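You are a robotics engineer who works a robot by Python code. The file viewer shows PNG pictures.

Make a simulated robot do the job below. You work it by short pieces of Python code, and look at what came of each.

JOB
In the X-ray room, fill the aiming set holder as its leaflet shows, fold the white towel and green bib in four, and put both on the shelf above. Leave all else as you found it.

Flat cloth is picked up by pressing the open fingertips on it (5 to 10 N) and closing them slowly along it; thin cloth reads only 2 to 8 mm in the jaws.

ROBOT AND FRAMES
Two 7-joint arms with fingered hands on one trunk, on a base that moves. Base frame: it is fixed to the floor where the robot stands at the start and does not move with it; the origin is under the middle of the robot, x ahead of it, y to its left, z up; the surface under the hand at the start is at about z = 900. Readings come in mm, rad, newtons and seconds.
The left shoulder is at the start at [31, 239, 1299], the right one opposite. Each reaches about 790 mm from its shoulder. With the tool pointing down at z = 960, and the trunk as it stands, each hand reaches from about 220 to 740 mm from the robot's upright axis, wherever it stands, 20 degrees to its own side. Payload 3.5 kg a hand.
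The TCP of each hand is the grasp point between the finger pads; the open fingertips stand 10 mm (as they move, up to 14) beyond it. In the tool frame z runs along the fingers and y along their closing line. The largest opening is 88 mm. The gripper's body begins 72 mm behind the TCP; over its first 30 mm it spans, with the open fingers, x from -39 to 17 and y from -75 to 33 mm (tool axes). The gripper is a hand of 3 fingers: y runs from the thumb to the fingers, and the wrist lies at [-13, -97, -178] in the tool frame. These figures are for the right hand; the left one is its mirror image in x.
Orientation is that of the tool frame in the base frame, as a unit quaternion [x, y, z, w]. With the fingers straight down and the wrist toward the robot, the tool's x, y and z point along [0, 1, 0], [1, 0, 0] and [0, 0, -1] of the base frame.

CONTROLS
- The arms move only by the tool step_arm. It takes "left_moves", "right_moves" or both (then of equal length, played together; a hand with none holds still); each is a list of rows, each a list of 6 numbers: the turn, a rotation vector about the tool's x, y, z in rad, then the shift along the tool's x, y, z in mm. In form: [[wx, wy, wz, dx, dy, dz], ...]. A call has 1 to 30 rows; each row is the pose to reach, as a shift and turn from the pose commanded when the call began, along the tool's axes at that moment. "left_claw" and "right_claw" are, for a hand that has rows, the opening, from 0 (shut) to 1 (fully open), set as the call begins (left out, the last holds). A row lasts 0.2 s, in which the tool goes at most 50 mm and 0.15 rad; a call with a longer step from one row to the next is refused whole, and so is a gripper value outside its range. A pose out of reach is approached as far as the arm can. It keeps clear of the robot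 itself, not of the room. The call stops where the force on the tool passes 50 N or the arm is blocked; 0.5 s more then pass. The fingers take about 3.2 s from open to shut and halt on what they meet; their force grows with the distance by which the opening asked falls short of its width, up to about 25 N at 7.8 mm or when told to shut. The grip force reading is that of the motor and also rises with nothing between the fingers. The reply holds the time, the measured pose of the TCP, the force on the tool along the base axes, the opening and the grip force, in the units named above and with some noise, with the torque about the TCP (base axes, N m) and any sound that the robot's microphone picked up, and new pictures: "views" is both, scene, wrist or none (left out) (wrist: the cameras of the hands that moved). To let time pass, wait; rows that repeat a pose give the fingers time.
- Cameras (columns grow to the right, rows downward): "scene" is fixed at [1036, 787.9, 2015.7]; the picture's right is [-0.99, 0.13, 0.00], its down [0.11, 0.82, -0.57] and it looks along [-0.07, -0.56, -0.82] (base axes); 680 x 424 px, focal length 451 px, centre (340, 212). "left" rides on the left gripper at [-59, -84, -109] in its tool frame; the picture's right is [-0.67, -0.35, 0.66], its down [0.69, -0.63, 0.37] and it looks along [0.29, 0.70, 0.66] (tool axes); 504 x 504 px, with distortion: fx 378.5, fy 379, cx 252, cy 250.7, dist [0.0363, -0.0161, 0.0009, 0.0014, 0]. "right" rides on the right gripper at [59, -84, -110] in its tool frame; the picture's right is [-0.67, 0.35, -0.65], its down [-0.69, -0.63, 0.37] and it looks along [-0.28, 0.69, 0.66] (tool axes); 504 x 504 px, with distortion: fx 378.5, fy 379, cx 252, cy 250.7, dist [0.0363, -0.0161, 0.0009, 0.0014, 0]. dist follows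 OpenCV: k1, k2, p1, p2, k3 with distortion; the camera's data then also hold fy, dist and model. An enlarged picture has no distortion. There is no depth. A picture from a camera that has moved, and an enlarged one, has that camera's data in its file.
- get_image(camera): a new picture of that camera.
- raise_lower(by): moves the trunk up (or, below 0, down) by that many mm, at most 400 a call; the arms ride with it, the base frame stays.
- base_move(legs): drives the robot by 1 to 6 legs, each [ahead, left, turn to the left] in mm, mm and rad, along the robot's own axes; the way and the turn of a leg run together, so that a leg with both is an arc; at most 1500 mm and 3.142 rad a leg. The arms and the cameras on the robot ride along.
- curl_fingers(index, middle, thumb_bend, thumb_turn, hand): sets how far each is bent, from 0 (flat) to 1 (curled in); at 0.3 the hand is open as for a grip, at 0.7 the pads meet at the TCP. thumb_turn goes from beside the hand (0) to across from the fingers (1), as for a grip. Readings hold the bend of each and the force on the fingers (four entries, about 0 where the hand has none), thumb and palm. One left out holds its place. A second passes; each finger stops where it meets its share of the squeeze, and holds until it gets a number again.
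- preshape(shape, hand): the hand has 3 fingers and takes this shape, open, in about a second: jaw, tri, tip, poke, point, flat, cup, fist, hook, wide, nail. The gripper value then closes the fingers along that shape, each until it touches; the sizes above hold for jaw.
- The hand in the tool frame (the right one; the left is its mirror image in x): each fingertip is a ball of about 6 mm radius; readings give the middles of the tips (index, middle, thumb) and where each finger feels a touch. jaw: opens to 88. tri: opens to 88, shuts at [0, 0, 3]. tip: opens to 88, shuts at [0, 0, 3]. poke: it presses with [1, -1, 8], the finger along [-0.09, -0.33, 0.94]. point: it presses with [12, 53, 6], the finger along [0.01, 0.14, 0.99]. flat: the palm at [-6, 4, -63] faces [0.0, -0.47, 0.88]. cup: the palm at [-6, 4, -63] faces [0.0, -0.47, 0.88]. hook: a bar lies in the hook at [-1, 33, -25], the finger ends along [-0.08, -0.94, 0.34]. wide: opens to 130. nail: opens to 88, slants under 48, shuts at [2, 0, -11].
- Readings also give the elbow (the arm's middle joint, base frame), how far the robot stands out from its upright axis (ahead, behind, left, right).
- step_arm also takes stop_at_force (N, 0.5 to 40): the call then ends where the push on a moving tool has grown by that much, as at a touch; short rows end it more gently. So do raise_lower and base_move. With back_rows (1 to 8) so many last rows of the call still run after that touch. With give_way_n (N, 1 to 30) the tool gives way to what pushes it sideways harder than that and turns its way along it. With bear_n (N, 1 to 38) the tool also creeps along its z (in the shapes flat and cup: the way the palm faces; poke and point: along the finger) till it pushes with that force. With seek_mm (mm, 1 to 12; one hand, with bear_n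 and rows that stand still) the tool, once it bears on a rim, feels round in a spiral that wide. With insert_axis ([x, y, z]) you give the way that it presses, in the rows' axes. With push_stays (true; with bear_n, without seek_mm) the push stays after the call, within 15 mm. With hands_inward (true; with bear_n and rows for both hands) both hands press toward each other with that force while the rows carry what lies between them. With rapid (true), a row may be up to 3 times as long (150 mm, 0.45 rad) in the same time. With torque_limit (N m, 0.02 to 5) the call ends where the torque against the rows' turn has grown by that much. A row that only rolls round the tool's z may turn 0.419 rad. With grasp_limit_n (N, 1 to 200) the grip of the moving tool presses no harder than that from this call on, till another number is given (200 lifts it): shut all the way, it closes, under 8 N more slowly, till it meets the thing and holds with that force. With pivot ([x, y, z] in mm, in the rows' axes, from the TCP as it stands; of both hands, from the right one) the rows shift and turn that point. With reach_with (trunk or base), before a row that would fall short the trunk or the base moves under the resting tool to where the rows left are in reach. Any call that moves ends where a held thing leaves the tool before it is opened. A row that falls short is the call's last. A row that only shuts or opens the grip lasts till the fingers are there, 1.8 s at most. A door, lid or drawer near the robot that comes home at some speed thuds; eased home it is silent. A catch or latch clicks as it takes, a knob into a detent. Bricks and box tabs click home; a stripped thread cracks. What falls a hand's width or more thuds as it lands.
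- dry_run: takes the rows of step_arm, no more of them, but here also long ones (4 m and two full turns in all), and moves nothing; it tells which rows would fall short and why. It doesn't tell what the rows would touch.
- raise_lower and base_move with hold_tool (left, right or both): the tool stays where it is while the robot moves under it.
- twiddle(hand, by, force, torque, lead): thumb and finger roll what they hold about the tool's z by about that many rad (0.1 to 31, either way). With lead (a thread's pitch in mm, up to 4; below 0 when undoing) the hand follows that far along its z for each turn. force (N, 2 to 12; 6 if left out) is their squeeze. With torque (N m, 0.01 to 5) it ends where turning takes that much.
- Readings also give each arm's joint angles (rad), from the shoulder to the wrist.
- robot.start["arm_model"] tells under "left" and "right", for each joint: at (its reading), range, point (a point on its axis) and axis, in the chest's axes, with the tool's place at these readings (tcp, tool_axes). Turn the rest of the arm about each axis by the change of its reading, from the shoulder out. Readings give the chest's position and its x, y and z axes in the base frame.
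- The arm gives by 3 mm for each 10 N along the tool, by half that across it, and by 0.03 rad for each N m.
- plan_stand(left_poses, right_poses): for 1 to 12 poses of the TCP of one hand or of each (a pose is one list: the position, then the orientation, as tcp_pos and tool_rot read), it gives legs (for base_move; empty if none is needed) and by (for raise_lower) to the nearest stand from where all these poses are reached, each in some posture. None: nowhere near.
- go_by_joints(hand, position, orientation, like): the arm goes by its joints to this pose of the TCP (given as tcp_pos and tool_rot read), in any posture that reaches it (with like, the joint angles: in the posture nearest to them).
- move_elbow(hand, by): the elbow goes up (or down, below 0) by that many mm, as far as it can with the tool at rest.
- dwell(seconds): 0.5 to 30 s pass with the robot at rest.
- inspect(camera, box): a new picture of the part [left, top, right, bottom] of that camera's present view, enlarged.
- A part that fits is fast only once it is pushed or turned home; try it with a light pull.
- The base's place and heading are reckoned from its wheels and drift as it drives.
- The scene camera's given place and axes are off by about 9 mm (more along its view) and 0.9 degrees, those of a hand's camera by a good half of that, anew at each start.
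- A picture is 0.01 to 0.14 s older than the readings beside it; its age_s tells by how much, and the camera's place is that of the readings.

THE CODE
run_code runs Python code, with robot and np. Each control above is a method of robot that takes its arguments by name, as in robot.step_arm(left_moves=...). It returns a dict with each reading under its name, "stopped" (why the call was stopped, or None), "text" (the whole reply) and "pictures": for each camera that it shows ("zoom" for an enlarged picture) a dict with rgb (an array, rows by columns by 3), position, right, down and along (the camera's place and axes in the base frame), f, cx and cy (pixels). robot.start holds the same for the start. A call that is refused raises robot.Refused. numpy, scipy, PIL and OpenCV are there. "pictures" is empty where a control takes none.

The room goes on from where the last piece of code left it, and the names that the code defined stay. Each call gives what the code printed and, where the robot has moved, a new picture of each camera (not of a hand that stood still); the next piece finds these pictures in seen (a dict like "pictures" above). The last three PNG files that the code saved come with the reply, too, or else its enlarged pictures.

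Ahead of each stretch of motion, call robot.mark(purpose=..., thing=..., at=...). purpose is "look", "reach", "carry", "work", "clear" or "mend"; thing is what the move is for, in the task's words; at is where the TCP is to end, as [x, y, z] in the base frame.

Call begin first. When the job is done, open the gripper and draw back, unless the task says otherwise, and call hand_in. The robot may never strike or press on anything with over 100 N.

Request:
begin()

```text
The code runs in /workdir/runs/start0.
t: 0.0
left_tcp_pos: [394.2, 92.9, 1070.0]
left_tool_rot: [0.707, 0.707, -0.001, -0.001]
left_wrist_force: [0.0, 0.0, 0.0]
left_moment: [0.0, 0.0, 0.0]
left_width: 87.6
left_grip_force: 0.0
left_shape: jaw
left_bend: [0.3, 0.3, 0.3, 0.97]
left_finger forces: [0.0, 0.1, 0.0, 0.1, 0.0, 0.0]
left_fingertips: [[-4.9, 47.9, 2.5], [9.2, 50.1, 3.1], [-0.9, -50.5, 1.5]]
left_joint angles: [0.785, 0.604, -0.798, 2.271, 1.398, -2.435, 2.152]
left_elbow: [249.0, 363.0, 1131.0]
right_tcp_pos: [425.4, -204.0, 1025.1]
right_tool_rot: [0.708, 0.706, 0.0, 0.0]
right_wrist_force: [0.0, 0.0, 0.0]
right_moment: [0.0, 0.0, 0.0]
right_width: 87.6
right_grip_force: 0.1
right_shape: jaw
right_bend: [0.3, 0.3, 0.3, 0.97]
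right_finger forces: [0.1, 0.0, 0.1, 0.0, 0.0, 0.0]
right_fingertips: [[4.7, 49.1, 2.0], [-9.0, 49.4, 2.9], [0.1, -50.0, 0.8]]
right_joint angles: [0.264, 0.061, -0.037, 2.197, 0.798, -2.232, 0.923]
right_elbow: [120.0, -252.0, 1009.0]
trunk travel left (down, up): [-368.0, 86.0]
robot x, y, heading: [-1.8, -1.7, -0.001]
stands out: [490.0, 250.0, 430.0, 300.0]
chest position: [-21.3, 0.1, 1293.6]
chest axes: [[0.9997, 0.0, -0.0231], [0.0, 1.0, -0.0001], [0.0231, 0.0001, 0.9997]]
at 0 s; pictures: scene, right, left
```

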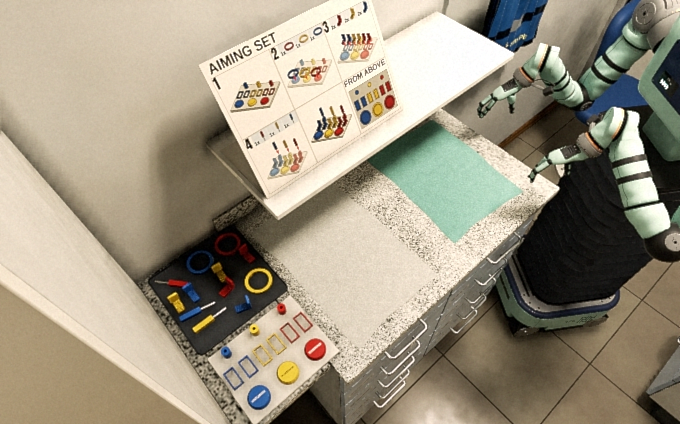

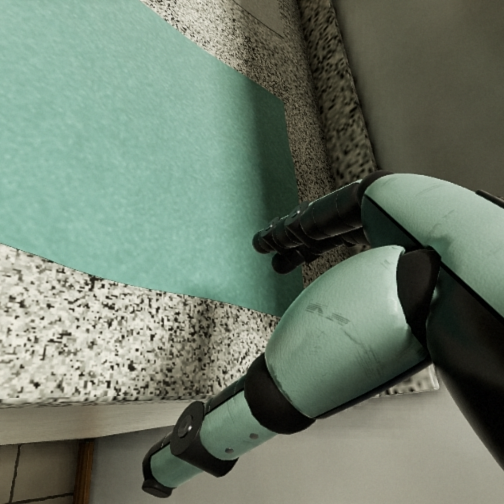

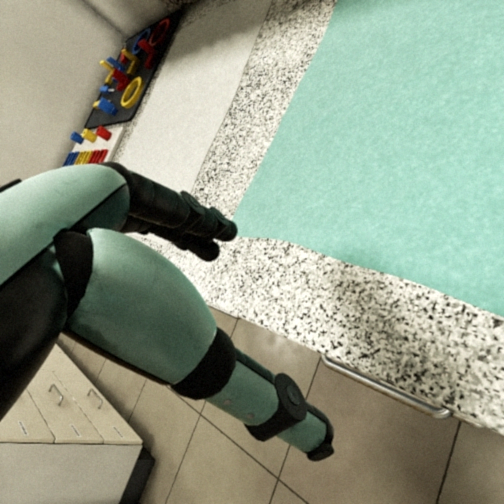

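```python
from PIL import Image
print(robot.start.keys())
for k,v in robot.start['pictures'].items():
    print(k,{a:(b if a!='rgb' else b.shape) for a,b in v.items()})
print(robot.start['arm_model'])
r=robot.inspect(camera='scene',box=[190,0,410,200]); Image.fromarray(r['pictures']['zoom']['rgb']).save('a.png')
print(r['text'])
print({a:(b if a!='rgb' else b.shape) for a,b in r['pictures']['zoom'].items()})
r=robot.inspect(camera='scene',box=[135,215,305,365]); Image.fromarray(r['pictures']['zoom']['rgb']).save('b.png')
r=robot.inspect(camera='scene',box=[195,285,350,424]); Image.fromarray(r['pictures']['zoom']['rgb']).save('c.png')
```

```text
dict_keys(['stopped', 'text', 't', 'left_tcp_pos', 'left_tool_rot', 'left_wrist_force', 'left_moment', 'left_width', 'left_grip_force', 'left_shape', 'left_bend', 'left_finger forces', 'left_fingertips', 'left_joint angles', 'left_elbow', 'right_tcp_pos', 'right_tool_rot', 'right_wrist_force', 'right_moment', 'right_width', 'right_grip_force', 'right_shape', 'right_bend', 'right_finger forces', 'right_fingertips', 'right_joint angles', 'right_elbow', 'trunk travel left (down, up)', 'robot x, y, heading', 'stands out', 'chest position', 'chest axes', 'pictures', 'arm_model'])
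scene {'position': array([1036. ,  787.9, 2015.7]), 'right': array([-0.9916,  0.1291,  0.    ]), 'down': array([ 0.1063,  0.8166, -0.5674]), 'along': array([-0.0733, -0.5626, -0.8235]), 'f': 451.0, 'cx': 340.0, 'cy': 212.0, 'age_s': 0.085, 'rgb': (424, 680, 3)}
right {'position': array([ 341.6, -145. , 1135.3]), 'right': array([ 0.3487, -0.6708,  0.6545]), 'down': array([-0.6303, -0.6847, -0.366 ]), 'along': array([ 0.6938, -0.2849, -0.6615]), 'f': 378.5, 'cx': 252.0, 'cy': 250.7, 'fy': 379.0, 'dist': array([ 0.0363, -0.0161,  0.0009,  0.0014,  0.    ]), 'model': 'radial', 'age_s': 0.028, 'rgb': (504, 504, 3)}
left {'position': array([ 310.9,   33.8, 1179.6]), 'right': array([-0.3496, -0.669 , -0.6559]), 'down': array([-0.6295,  0.6862, -0.3644]), 'along': array([ 0.6939,  0.2854, -0.6612]), 'f': 378.5, 'cx': 252.0, 'cy': 250.7, 'fy': 379.0, 'dist': array([ 0.0363, -0.0161,  0.0009,  0.0014,  0.    ]), 'model': 'radial', 'age_s': 0.025, 'rgb': (504, 504, 3)}
{'left': {'at': [0.78557, 0.60319, -0.79744, 2.27015, 1.39836, -2.43526, 2.15234], 'range': [[-1.15192, 2.96706], [-0.40143, 2.56563], [-2.56563, 2.56563], [0.03491, 2.51327], [-2.86234, 2.86234], [-2.86234, 2.86234], [-3.00197, 3.00197]], 'point': [[37.7, 172.9, 1.2], [51.8, 238.6, 6.8], [112.9, 282.4, -43.4], [274.0, 362.8, -156.7], [306.2, 278.1, -125.1], [317.6, 105.4, -36.7], [351.7, 105.4, -79.8]], 'axis': [[0.0005, -0.9553, -0.2956], [0.7058, -0.2091, 0.6769], [-0.676, -0.4847, 0.5551], [-0.357, -0.4437, -0.822], [-0.0583, 0.8889, -0.4545], [-0.8775, 0.4762, -0.0566], [-0.6207, -0.0001, 0.7841]], 'slides': [False, False, False, False, False, False, False], 'tcp': [418.6, 92.7, -212.2], 'tool_axes': [[0.0006, 1.0, 0.0007], [0.9997, -0.0006, 0.0238], [0.0238, 0.0006, -0.9997]]}, 'right': {'at': [0.26372, 0.06091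, -0.0363, 2.19737, 0.79762, -2.23193, 0.92241], 'range': [[-1.15192, 2.96706], [-0.40143, 2.56563], [-2.56563, 2.56563], [0.03491, 2.51327], [-2.86234, 2.86234], [-2.86234, 2.86234], [-3.00197, 3.00197]], 'point': [[37.7, -173.1, 1.1], [42.9, -240.3, 1.8], [65.9, -244.9, -85.4], [147.4, -252.3, -281.8], [227.3, -240.5, -230.0], [349.8, -216.9, -80.9], [383.9, -216.9, -124.0]], 'axis': [[-0.0005, -0.9554, 0.2955], [-0.965, -0.077, -0.2507], [0.2549, -0.0508, -0.9656], [0.0966, -0.9923, 0.0777], [0.6299, 0.1214, 0.7672], [0.8511, -0.5237, 0.0361], [0.6209, 0.0, -0.7839]], 'slides': [False, False, False, False, False, False, False], 'tcp': [450.9, -204.2, -256.3], 'tool_axes': [[0.0009, 1.0, 0.0007], [0.9997, -0.0009, 0.0241], [0.0241, 0.0007, -0.9997]]}}
2.12 times; it has an f, cx and cy of its own
{'position': array([1036. ,  787.9, 2015.7]), 'right': array([-0.9916,  0.1291,  0.    ]), 'down': array([ 0.1063,  0.8166, -0.5674]), 'along': array([-0.0733, -0.5626, -0.8235]), 'f': 956.2, 'cx': 424.8, 'cy': 449.4, 'age_s': 0.085, 'rgb': (424, 680, 3)}
at 0 s; pictures: a.png, b.png, c.png
```

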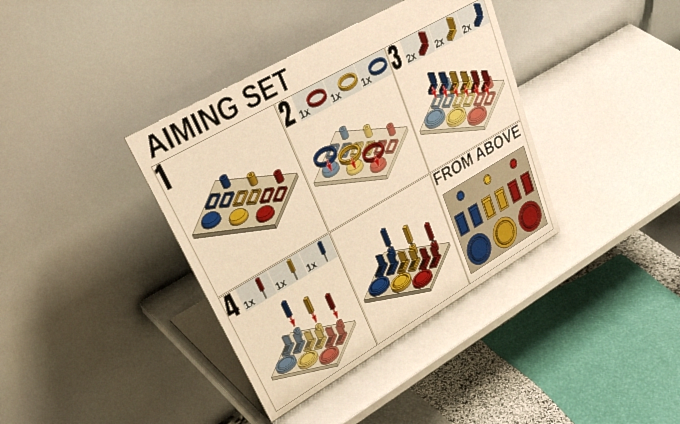

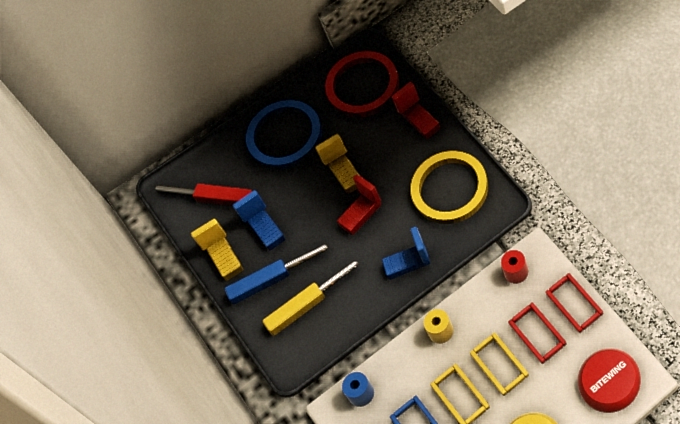

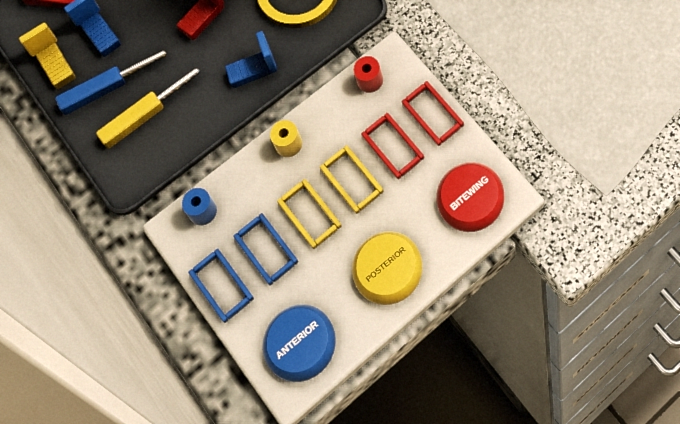

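```python
def Z(cam,box,name=None,scale=1):
    r=robot.inspect(camera=cam,box=[int(b) for b in box]); p=r['pictures']['zoom']
    if name:
        im=Image.fromarray(p['rgb'])
        if scale!=1: im=im.resize((int(im.width*scale),int(im.height*scale)),Image.LANCZOS)
        im.save(name)
    return p
Z('scene',[320,0,400,70],'a.png',2)
Z('scene',[300,70,410,145],'b.png',2)
Z('scene',[240,112,320,185],'c.png',2)
```

```text
at 0 s; pictures: a.png, b.png, c.png
```

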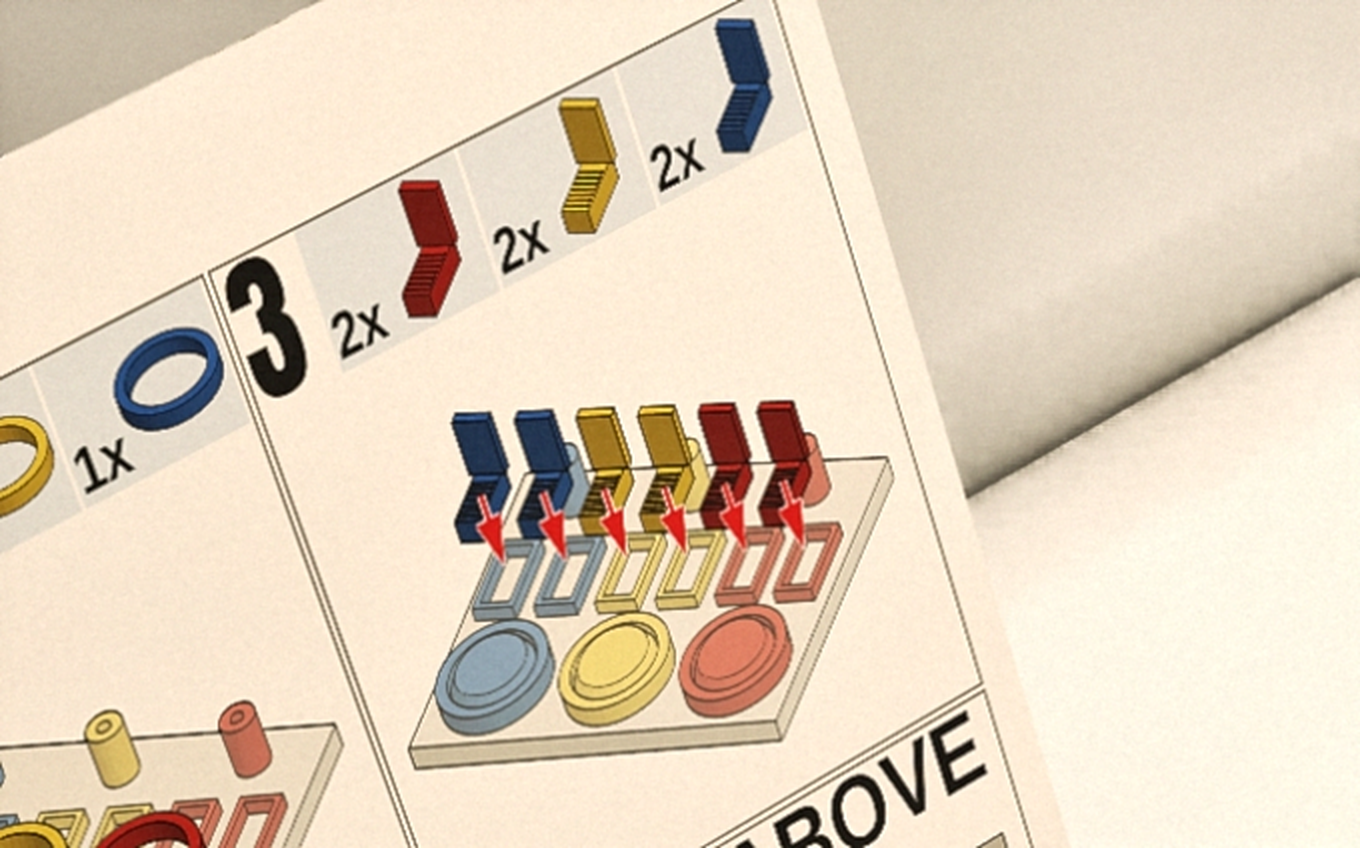

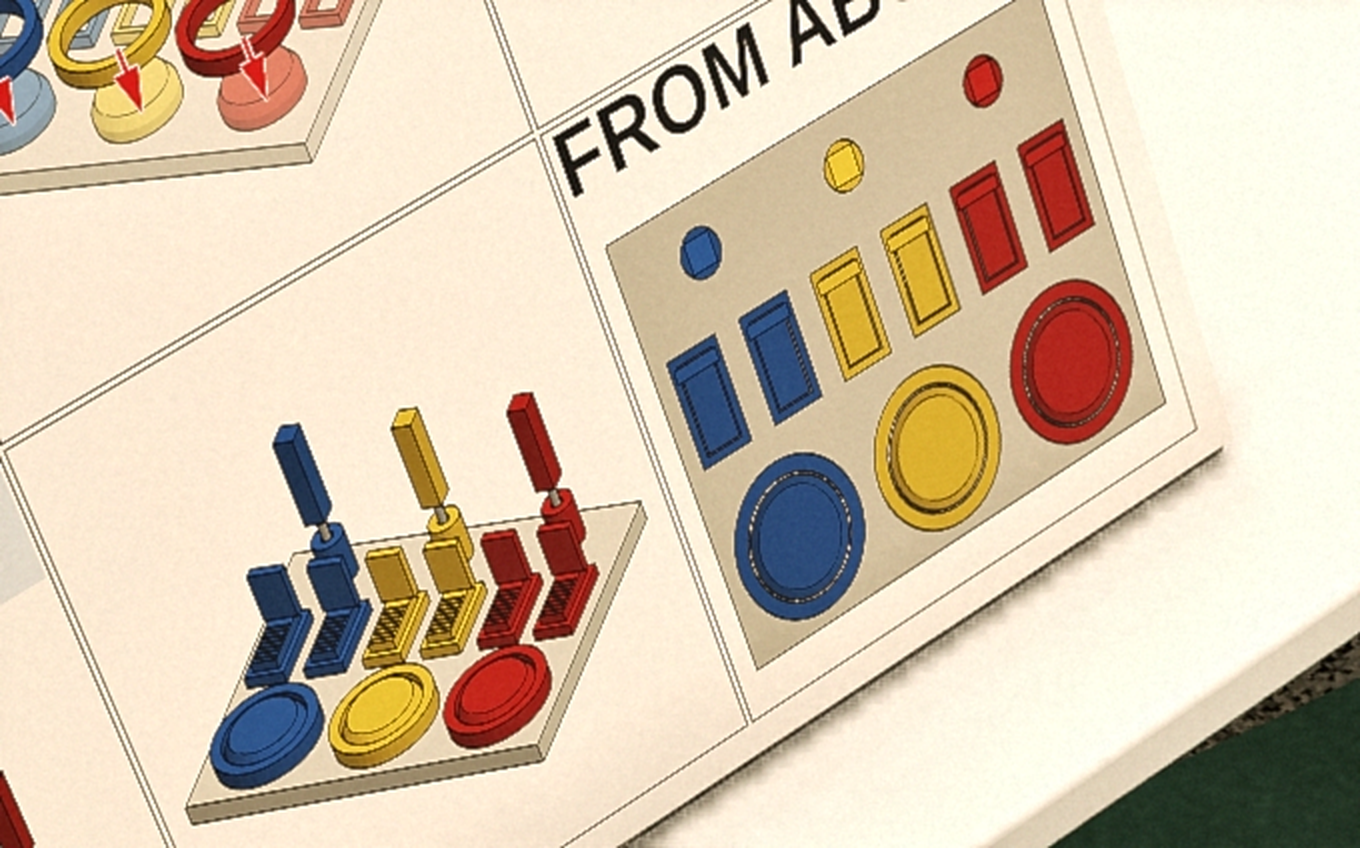

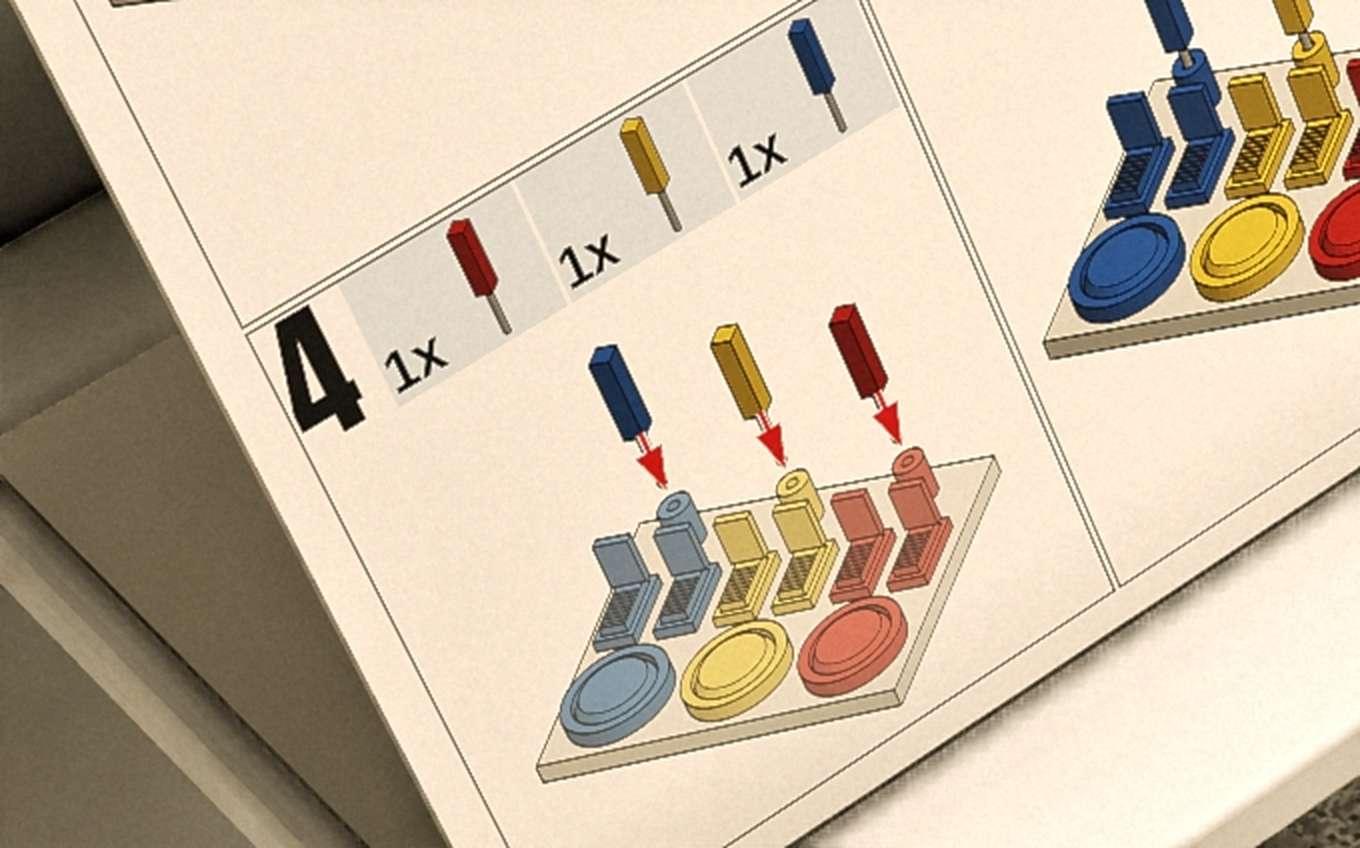

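```python
import cv2
from scipy.spatial.transform import Rotation as Rot
np.set_printoptions(precision=1,suppress=True,linewidth=160)
def ray(p,u,v):
    if 'dist' in p and p.get('dist') is not None and np.any(p['dist']):
        K=np.array([[p['f'],0,p['cx']],[0,p.get('fy',p['f']),p['cy']],[0,0,1.]])
        x,y=cv2.undistortPoints(np.array([[[u,v]]],float),K,np.array(p['dist'],float))[0,0]
    else:
        x=(u-p['cx'])/p['f']; y=(v-p['cy'])/p.get('fy',p['f'])
    d=np.array(p['along'])+x*np.array(p['right'])+y*np.array(p['down'])
    return np.array(p['position'],float),d/np.linalg.norm(d)
def onz(p,u,v,z):
    o,d=ray(p,u,v); return o+d*(z-o[2])/d[2]
def proj(p,P):
    P=np.atleast_2d(np.array(P,float))-p['position']
    c=np.stack([P@p['right'],P@p['down'],P@p['along']],1)
    if 'dist' in p and np.any(p['dist']):
        K=np.array([[p['f'],0,p['cx']],[0,p.get('fy',p['f']),p['cy']],[0,0,1.]])
        return cv2.projectPoints(c,np.zeros(3),np.zeros(3),K,np.array(p['dist'],float))[0][:,0]
    return np.stack([p['cx']+p['f']*c[:,0]/c[:,2],p['cy']+p.get('fy',p['f'])*c[:,1]/c[:,2]],1)
def tri(*obs):
    A=np.zeros((3,3));b=np.zeros(3);rs=[ray(*o) for o in obs]
    for o,d in rs:
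        M=np.eye(3)-np.outer(d,d);A+=M;b+=M@o
    P=np.linalg.solve(A,b)
    return P,[float(round(np.linalg.norm(np.cross(P-o,d)),1)) for o,d in rs]
S0=robot.start['pictures']['scene'];L0=robot.start['pictures']['left'];R0=robot.start['pictures']['right']
for n,uv in dict(cnt_fr=(559,188),cnt_fl=(349,381),bib1=(522,192),bib2=(454,241),bib3=(368,161),bib4=(431,120),tw1=(440,272),tw2=(356,347),tw3=(250,236),tw4=(335,182)).items():
    print(n,onz(S0,*uv,900))
ZL=Z('left',[50,0,200,180],'a.png',2)
Z('scene',[330,90,570,260],'b.png',2)
Z('scene',[200,150,460,390],'c.png',2)
```

```text
cnt_fr [247.8  23.7 900. ]
cnt_fl [978.7 514.4 900. ]
bib1 [367.7  23.9 900. ]
bib2 [624.6 168.5 900. ]
bib3 [ 820.2 -162.6  900. ]
bib4 [ 570.9 -320.5  900. ]
tw1 [689.7 260.  900. ]
tw2 [949.9 435.7 900. ]
tw3 [1206.2   75.8  900. ]
tw4 [937.5 -90.1 900. ]
at 0 s; pictures: a.png, b.png, c.png
```

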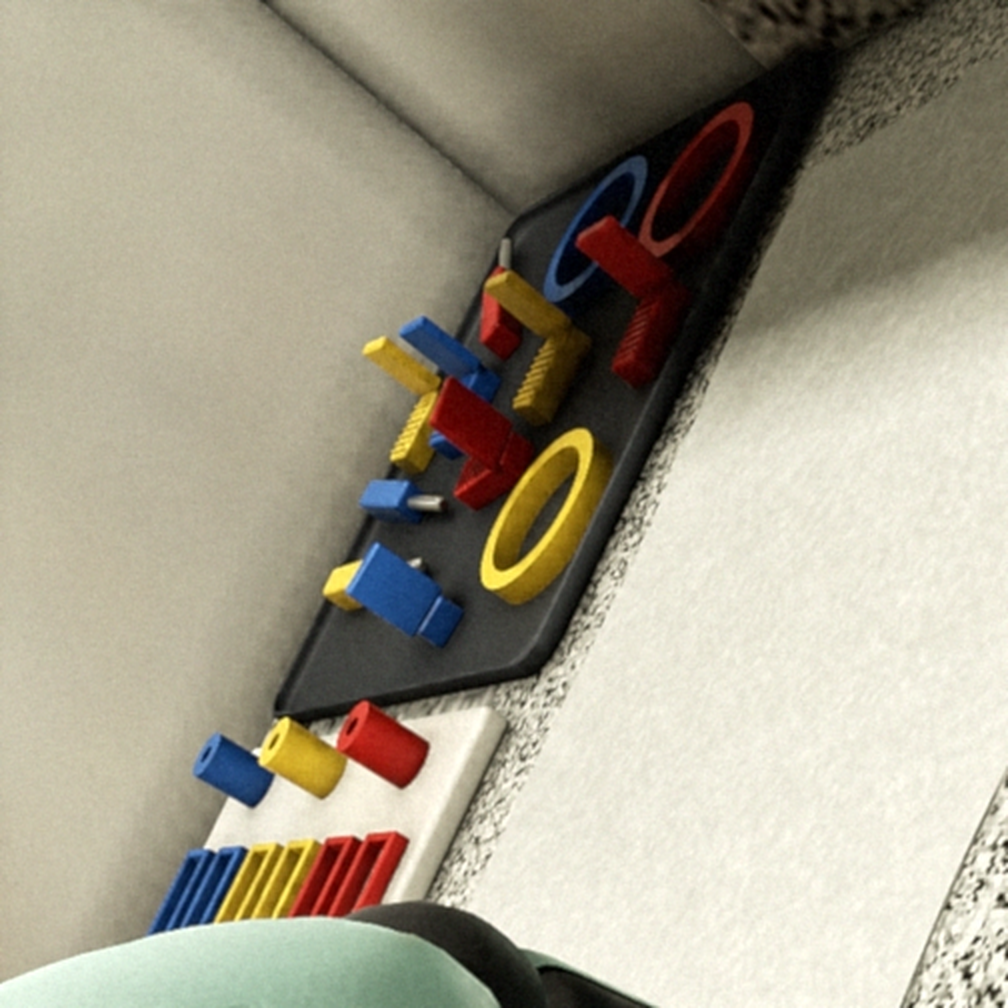

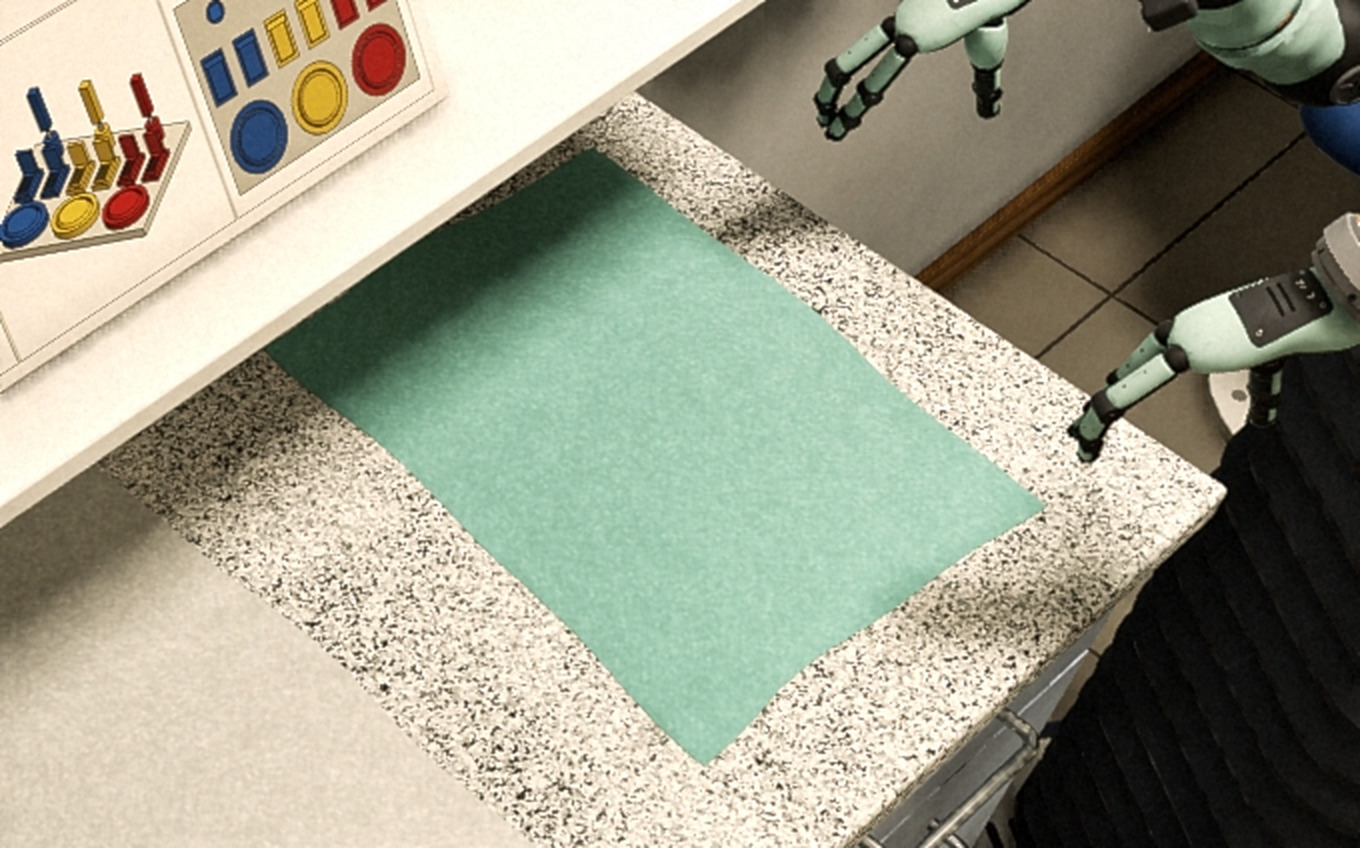

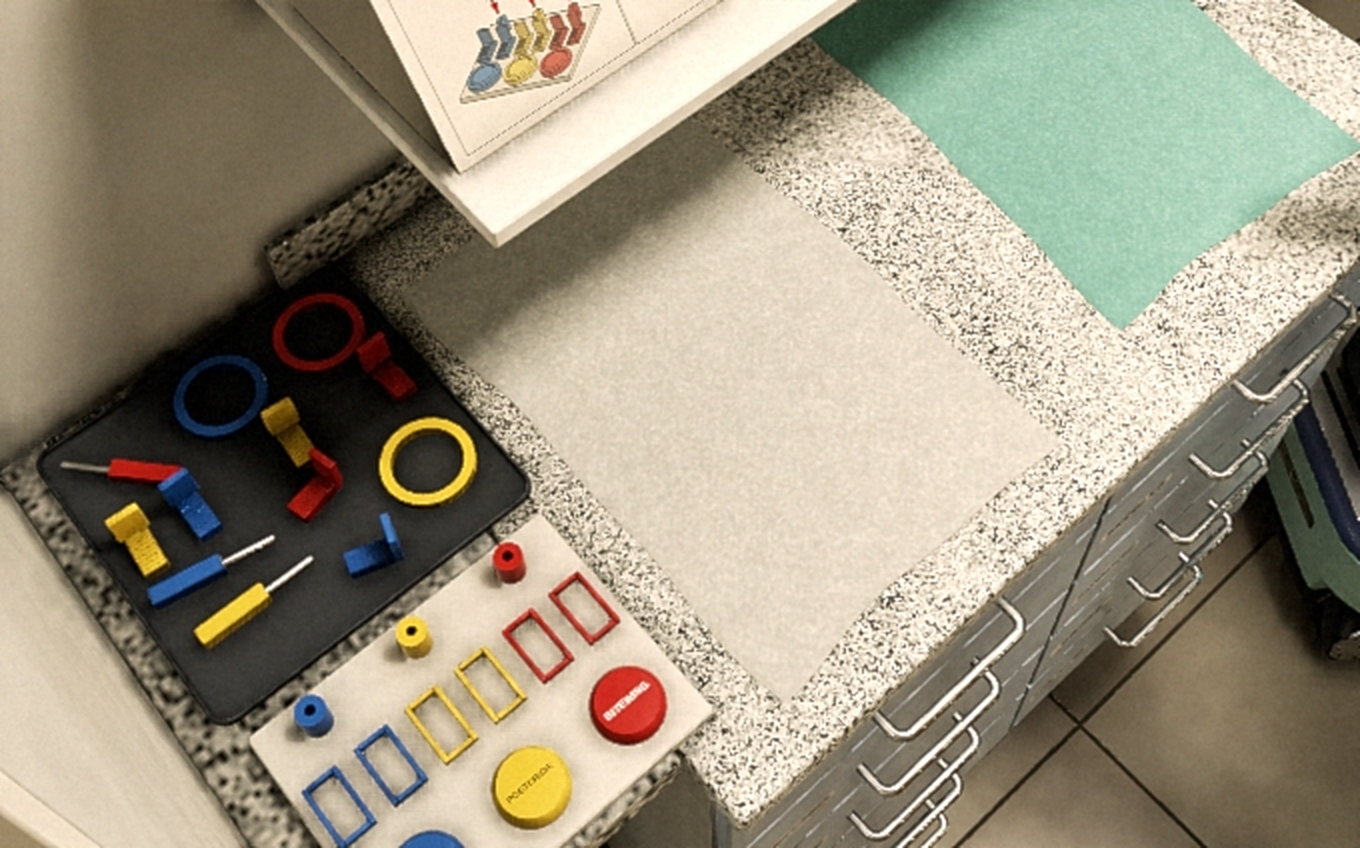

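```python
ZS=Z('scene',[200,150,460,390])
# features: scene zoom (2x saved) vs left zoom (2x saved)
for n,a,b in [('red sock',(508,554),(352,724)),('yel sock',(412,630),(274,741)),('blue sock',(313,713),(207,754)),('holder corner',(540,514),(490,708)),('yring',(428,458),(537,509)),('red ring',(317,330),(697,179)),('blue ring',(220,394),(597,230))]:
    print(n,tri((ZS,a[0]/2,a[1]/2),(ZL,b[0]/2,b[1]/2)))
ZB=Z('scene',[330,90,570,260])
print('bib corner near left',tri((ZB,707/2,765/2),(L0,236,234)))
print('bib far right',tri((ZB,594/2,149/2),(R0,300,318)))
print('bib far left', onz(R0,284,99,900))
Z('scene',[440,0,680,220],'a.png',2)
Z('scene',[420,200,680,424],'b.png',2)
Z('scene',[0,100,300,424],'c.png',2)
```

```text
red sock (array([1129.7,  313.9,  950.8]), [13.4, 13.4])
yel sock (array([1199.1,  360.7,  951.5]), [14.2, 14.2])
blue sock (array([1267.5,  407.8,  951.8]), [16.5, 16.5])
holder corner (array([1106.6,  273. ,  922.2]), [13.3, 13.3])
yring (array([1186.2,  218.6,  926.1]), [12.7, 12.7])
red ring (array([1270.1,   92.2,  924.3]), [13.3, 13.3])
blue ring (array([1344.7,  139.9,  924.8]), [14.3, 14.3])
bib corner near left (array([629.4, 168.1, 904.6]), [11.6, 11.6])
bib far right (array([ 565.7, -319.5,  903.5]), [1.9, 1.9])
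bib far left [ 839.  -179.9  900. ]
at 0 s; pictures: a.png, b.png, c.png
```

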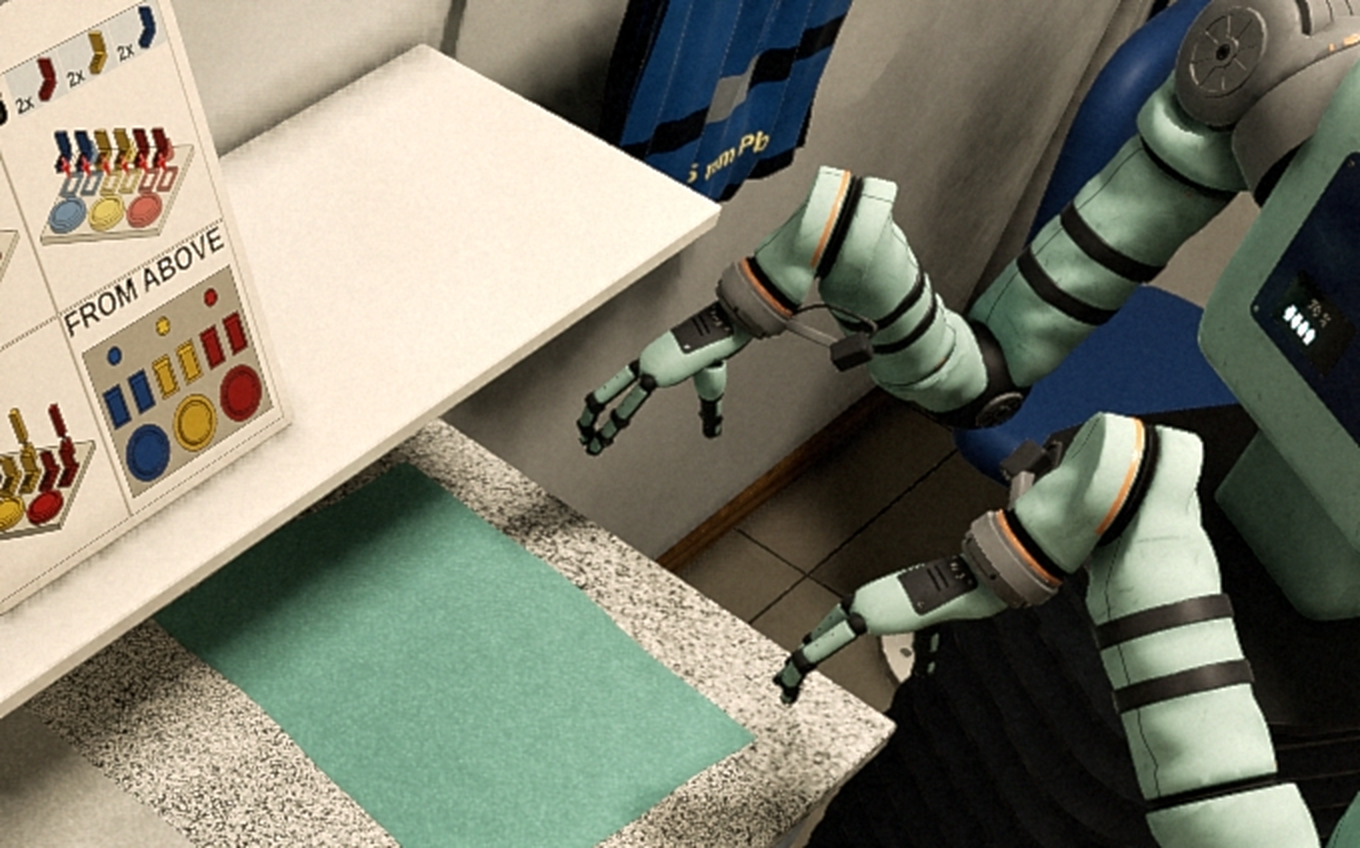

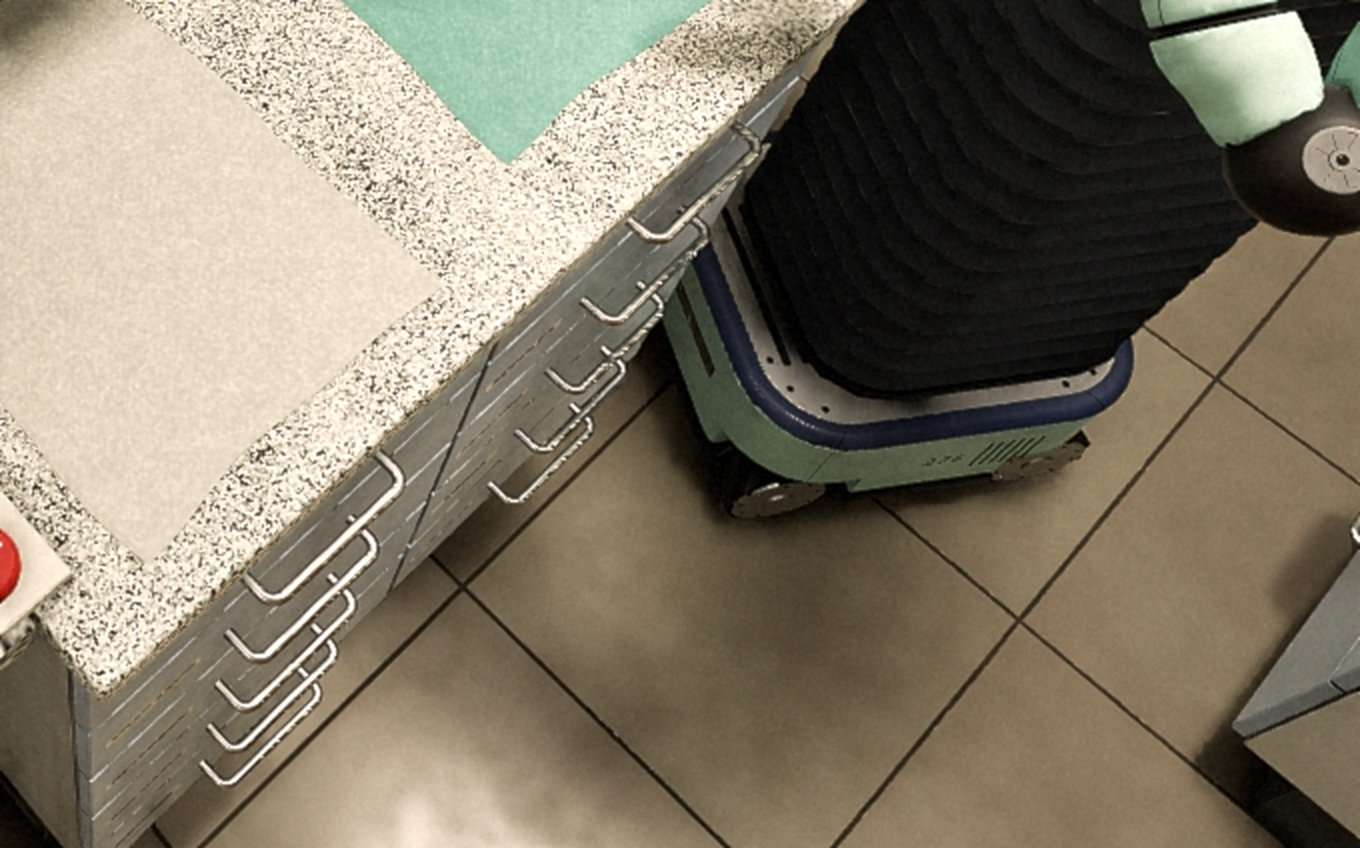

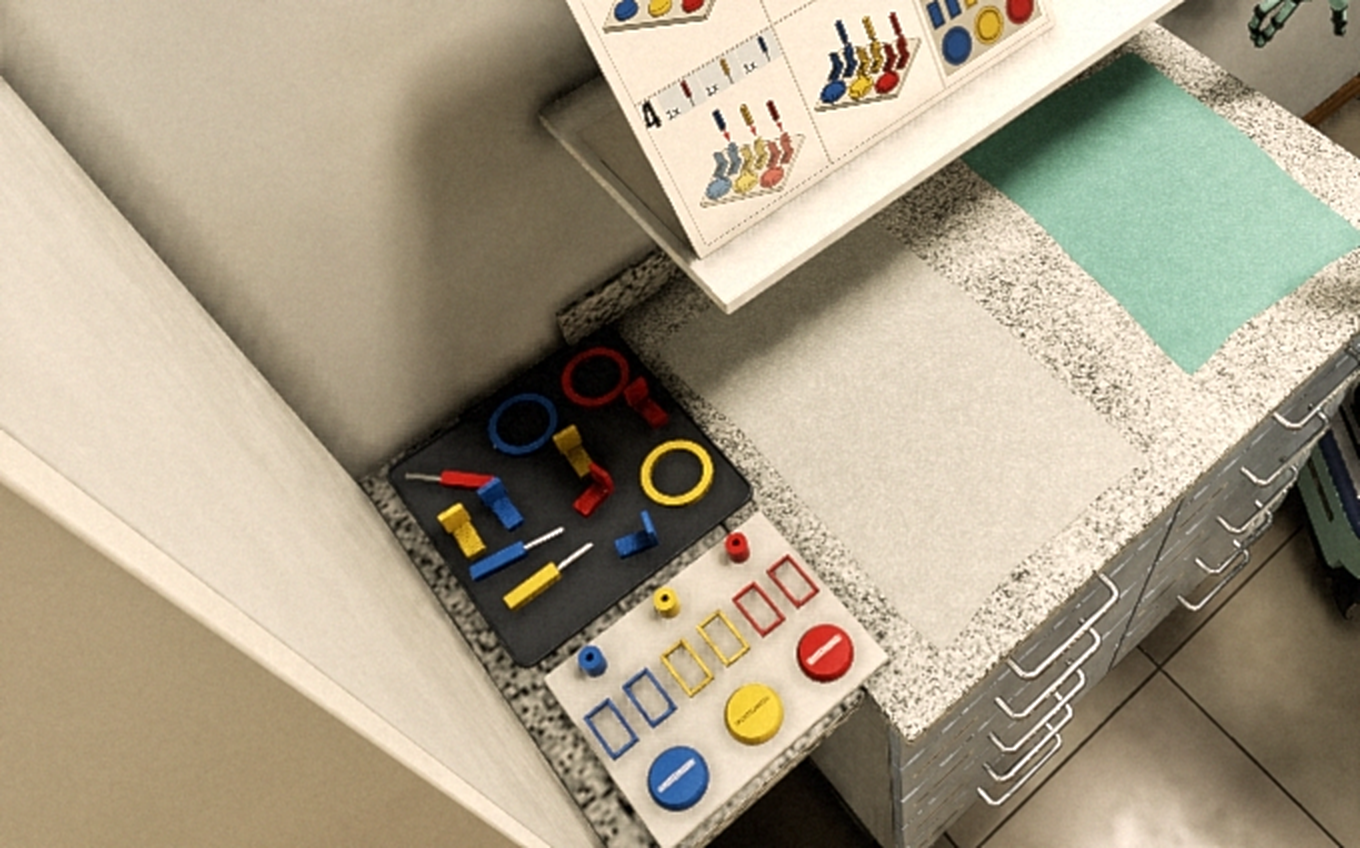

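```python
from PIL import ImageDraw
st=robot.start
def pose(r,h): return np.array(r[h+'_tcp_pos'],float),Rot.from_quat(r[h+'_tool_rot'])
def tips(r,h):
    p,R=pose(r,h); return p+R.apply(np.array(r[h+'_fingertips']))
def show(p,name,pts=None,scale=2,lines=None,col=(255,0,255)):
    im=Image.fromarray(p['rgb']).resize((int(p['rgb'].shape[1]*scale),int(p['rgb'].shape[0]*scale)),Image.LANCZOS)
    d=ImageDraw.Draw(im)
    if pts is not None:
        for u,v in (proj(p,pts)+0.5)*scale-0.5:
            d.line([u-6,v,u+6,v],fill=col);d.line([u,v-6,u,v+6],fill=col)
    if lines is not None:
        for L in lines:
            q=(proj(p,L)+0.5)*scale-0.5; d.line([tuple(x) for x in q],fill=col)
    im.save(name)
ZR1=Z('scene',[460,80,540,130]); show(ZR1,'a.png',tips(st,'right'))
ZL1=Z('scene',[520,140,600,190]); show(ZL1,'b.png',tips(st,'left'))
print(tips(st,'right'),tips(st,'left'))
ia=Image.new('RGB',(2016,1008))
show(L0,'l.png',tips(st,'left'));show(R0,'r.png',tips(st,'right'))
ia.paste(Image.open('l.png'),(0,0));ia.paste(Image.open('r.png'),(1008,0));ia.save('c.png')
import os;os.remove('l.png');os.remove('r.png')
```

```text
[[ 474.5 -199.4 1023.1]
 [ 474.8 -213.1 1022.2]
 [ 375.4 -203.8 1024.3]] [[ 442.1   88.  1067.4]
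 [ 444.3  102.1 1066.8]
 [ 343.7   92.  1068.6]]
at 0 s; pictures: a.png, b.png
```

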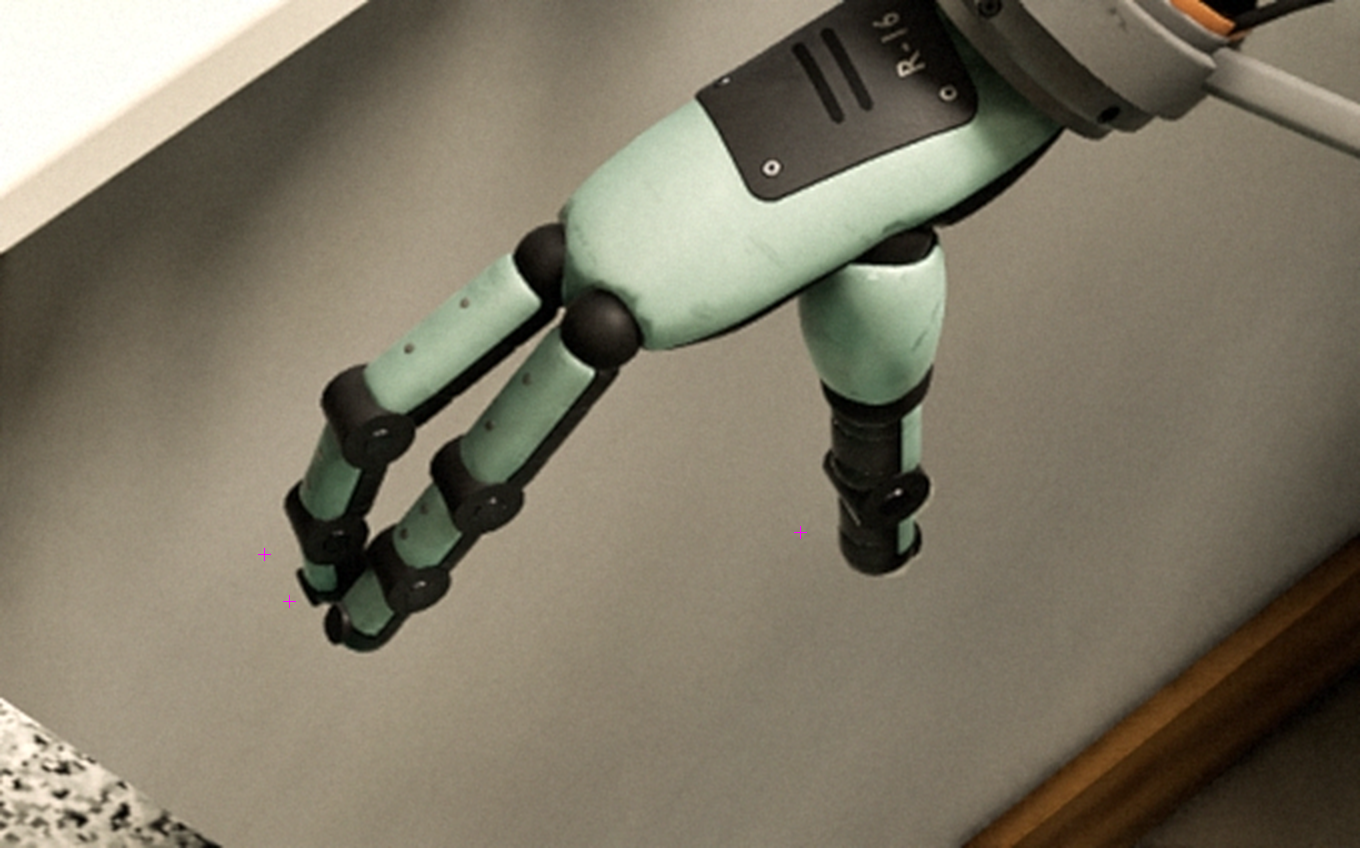

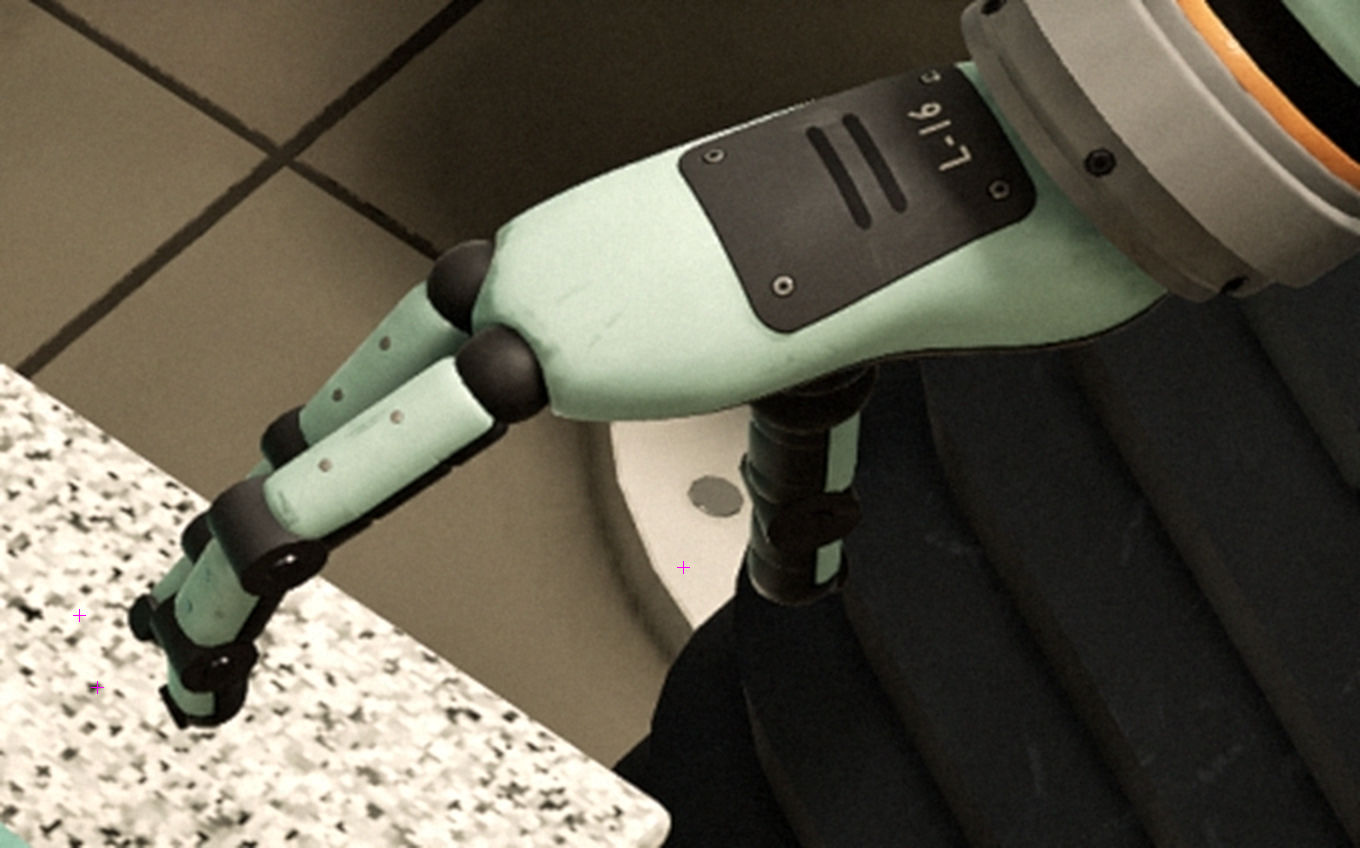

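```python
ZLf=Z('left',[170,180,370,480]); show(ZLf,'a.png',tips(st,'left'))
ZRf=Z('right',[120,210,320,504]); show(ZRf,'b.png',tips(st,'right'))
```

```text
at 0 s; pictures: a.png, b.png
```

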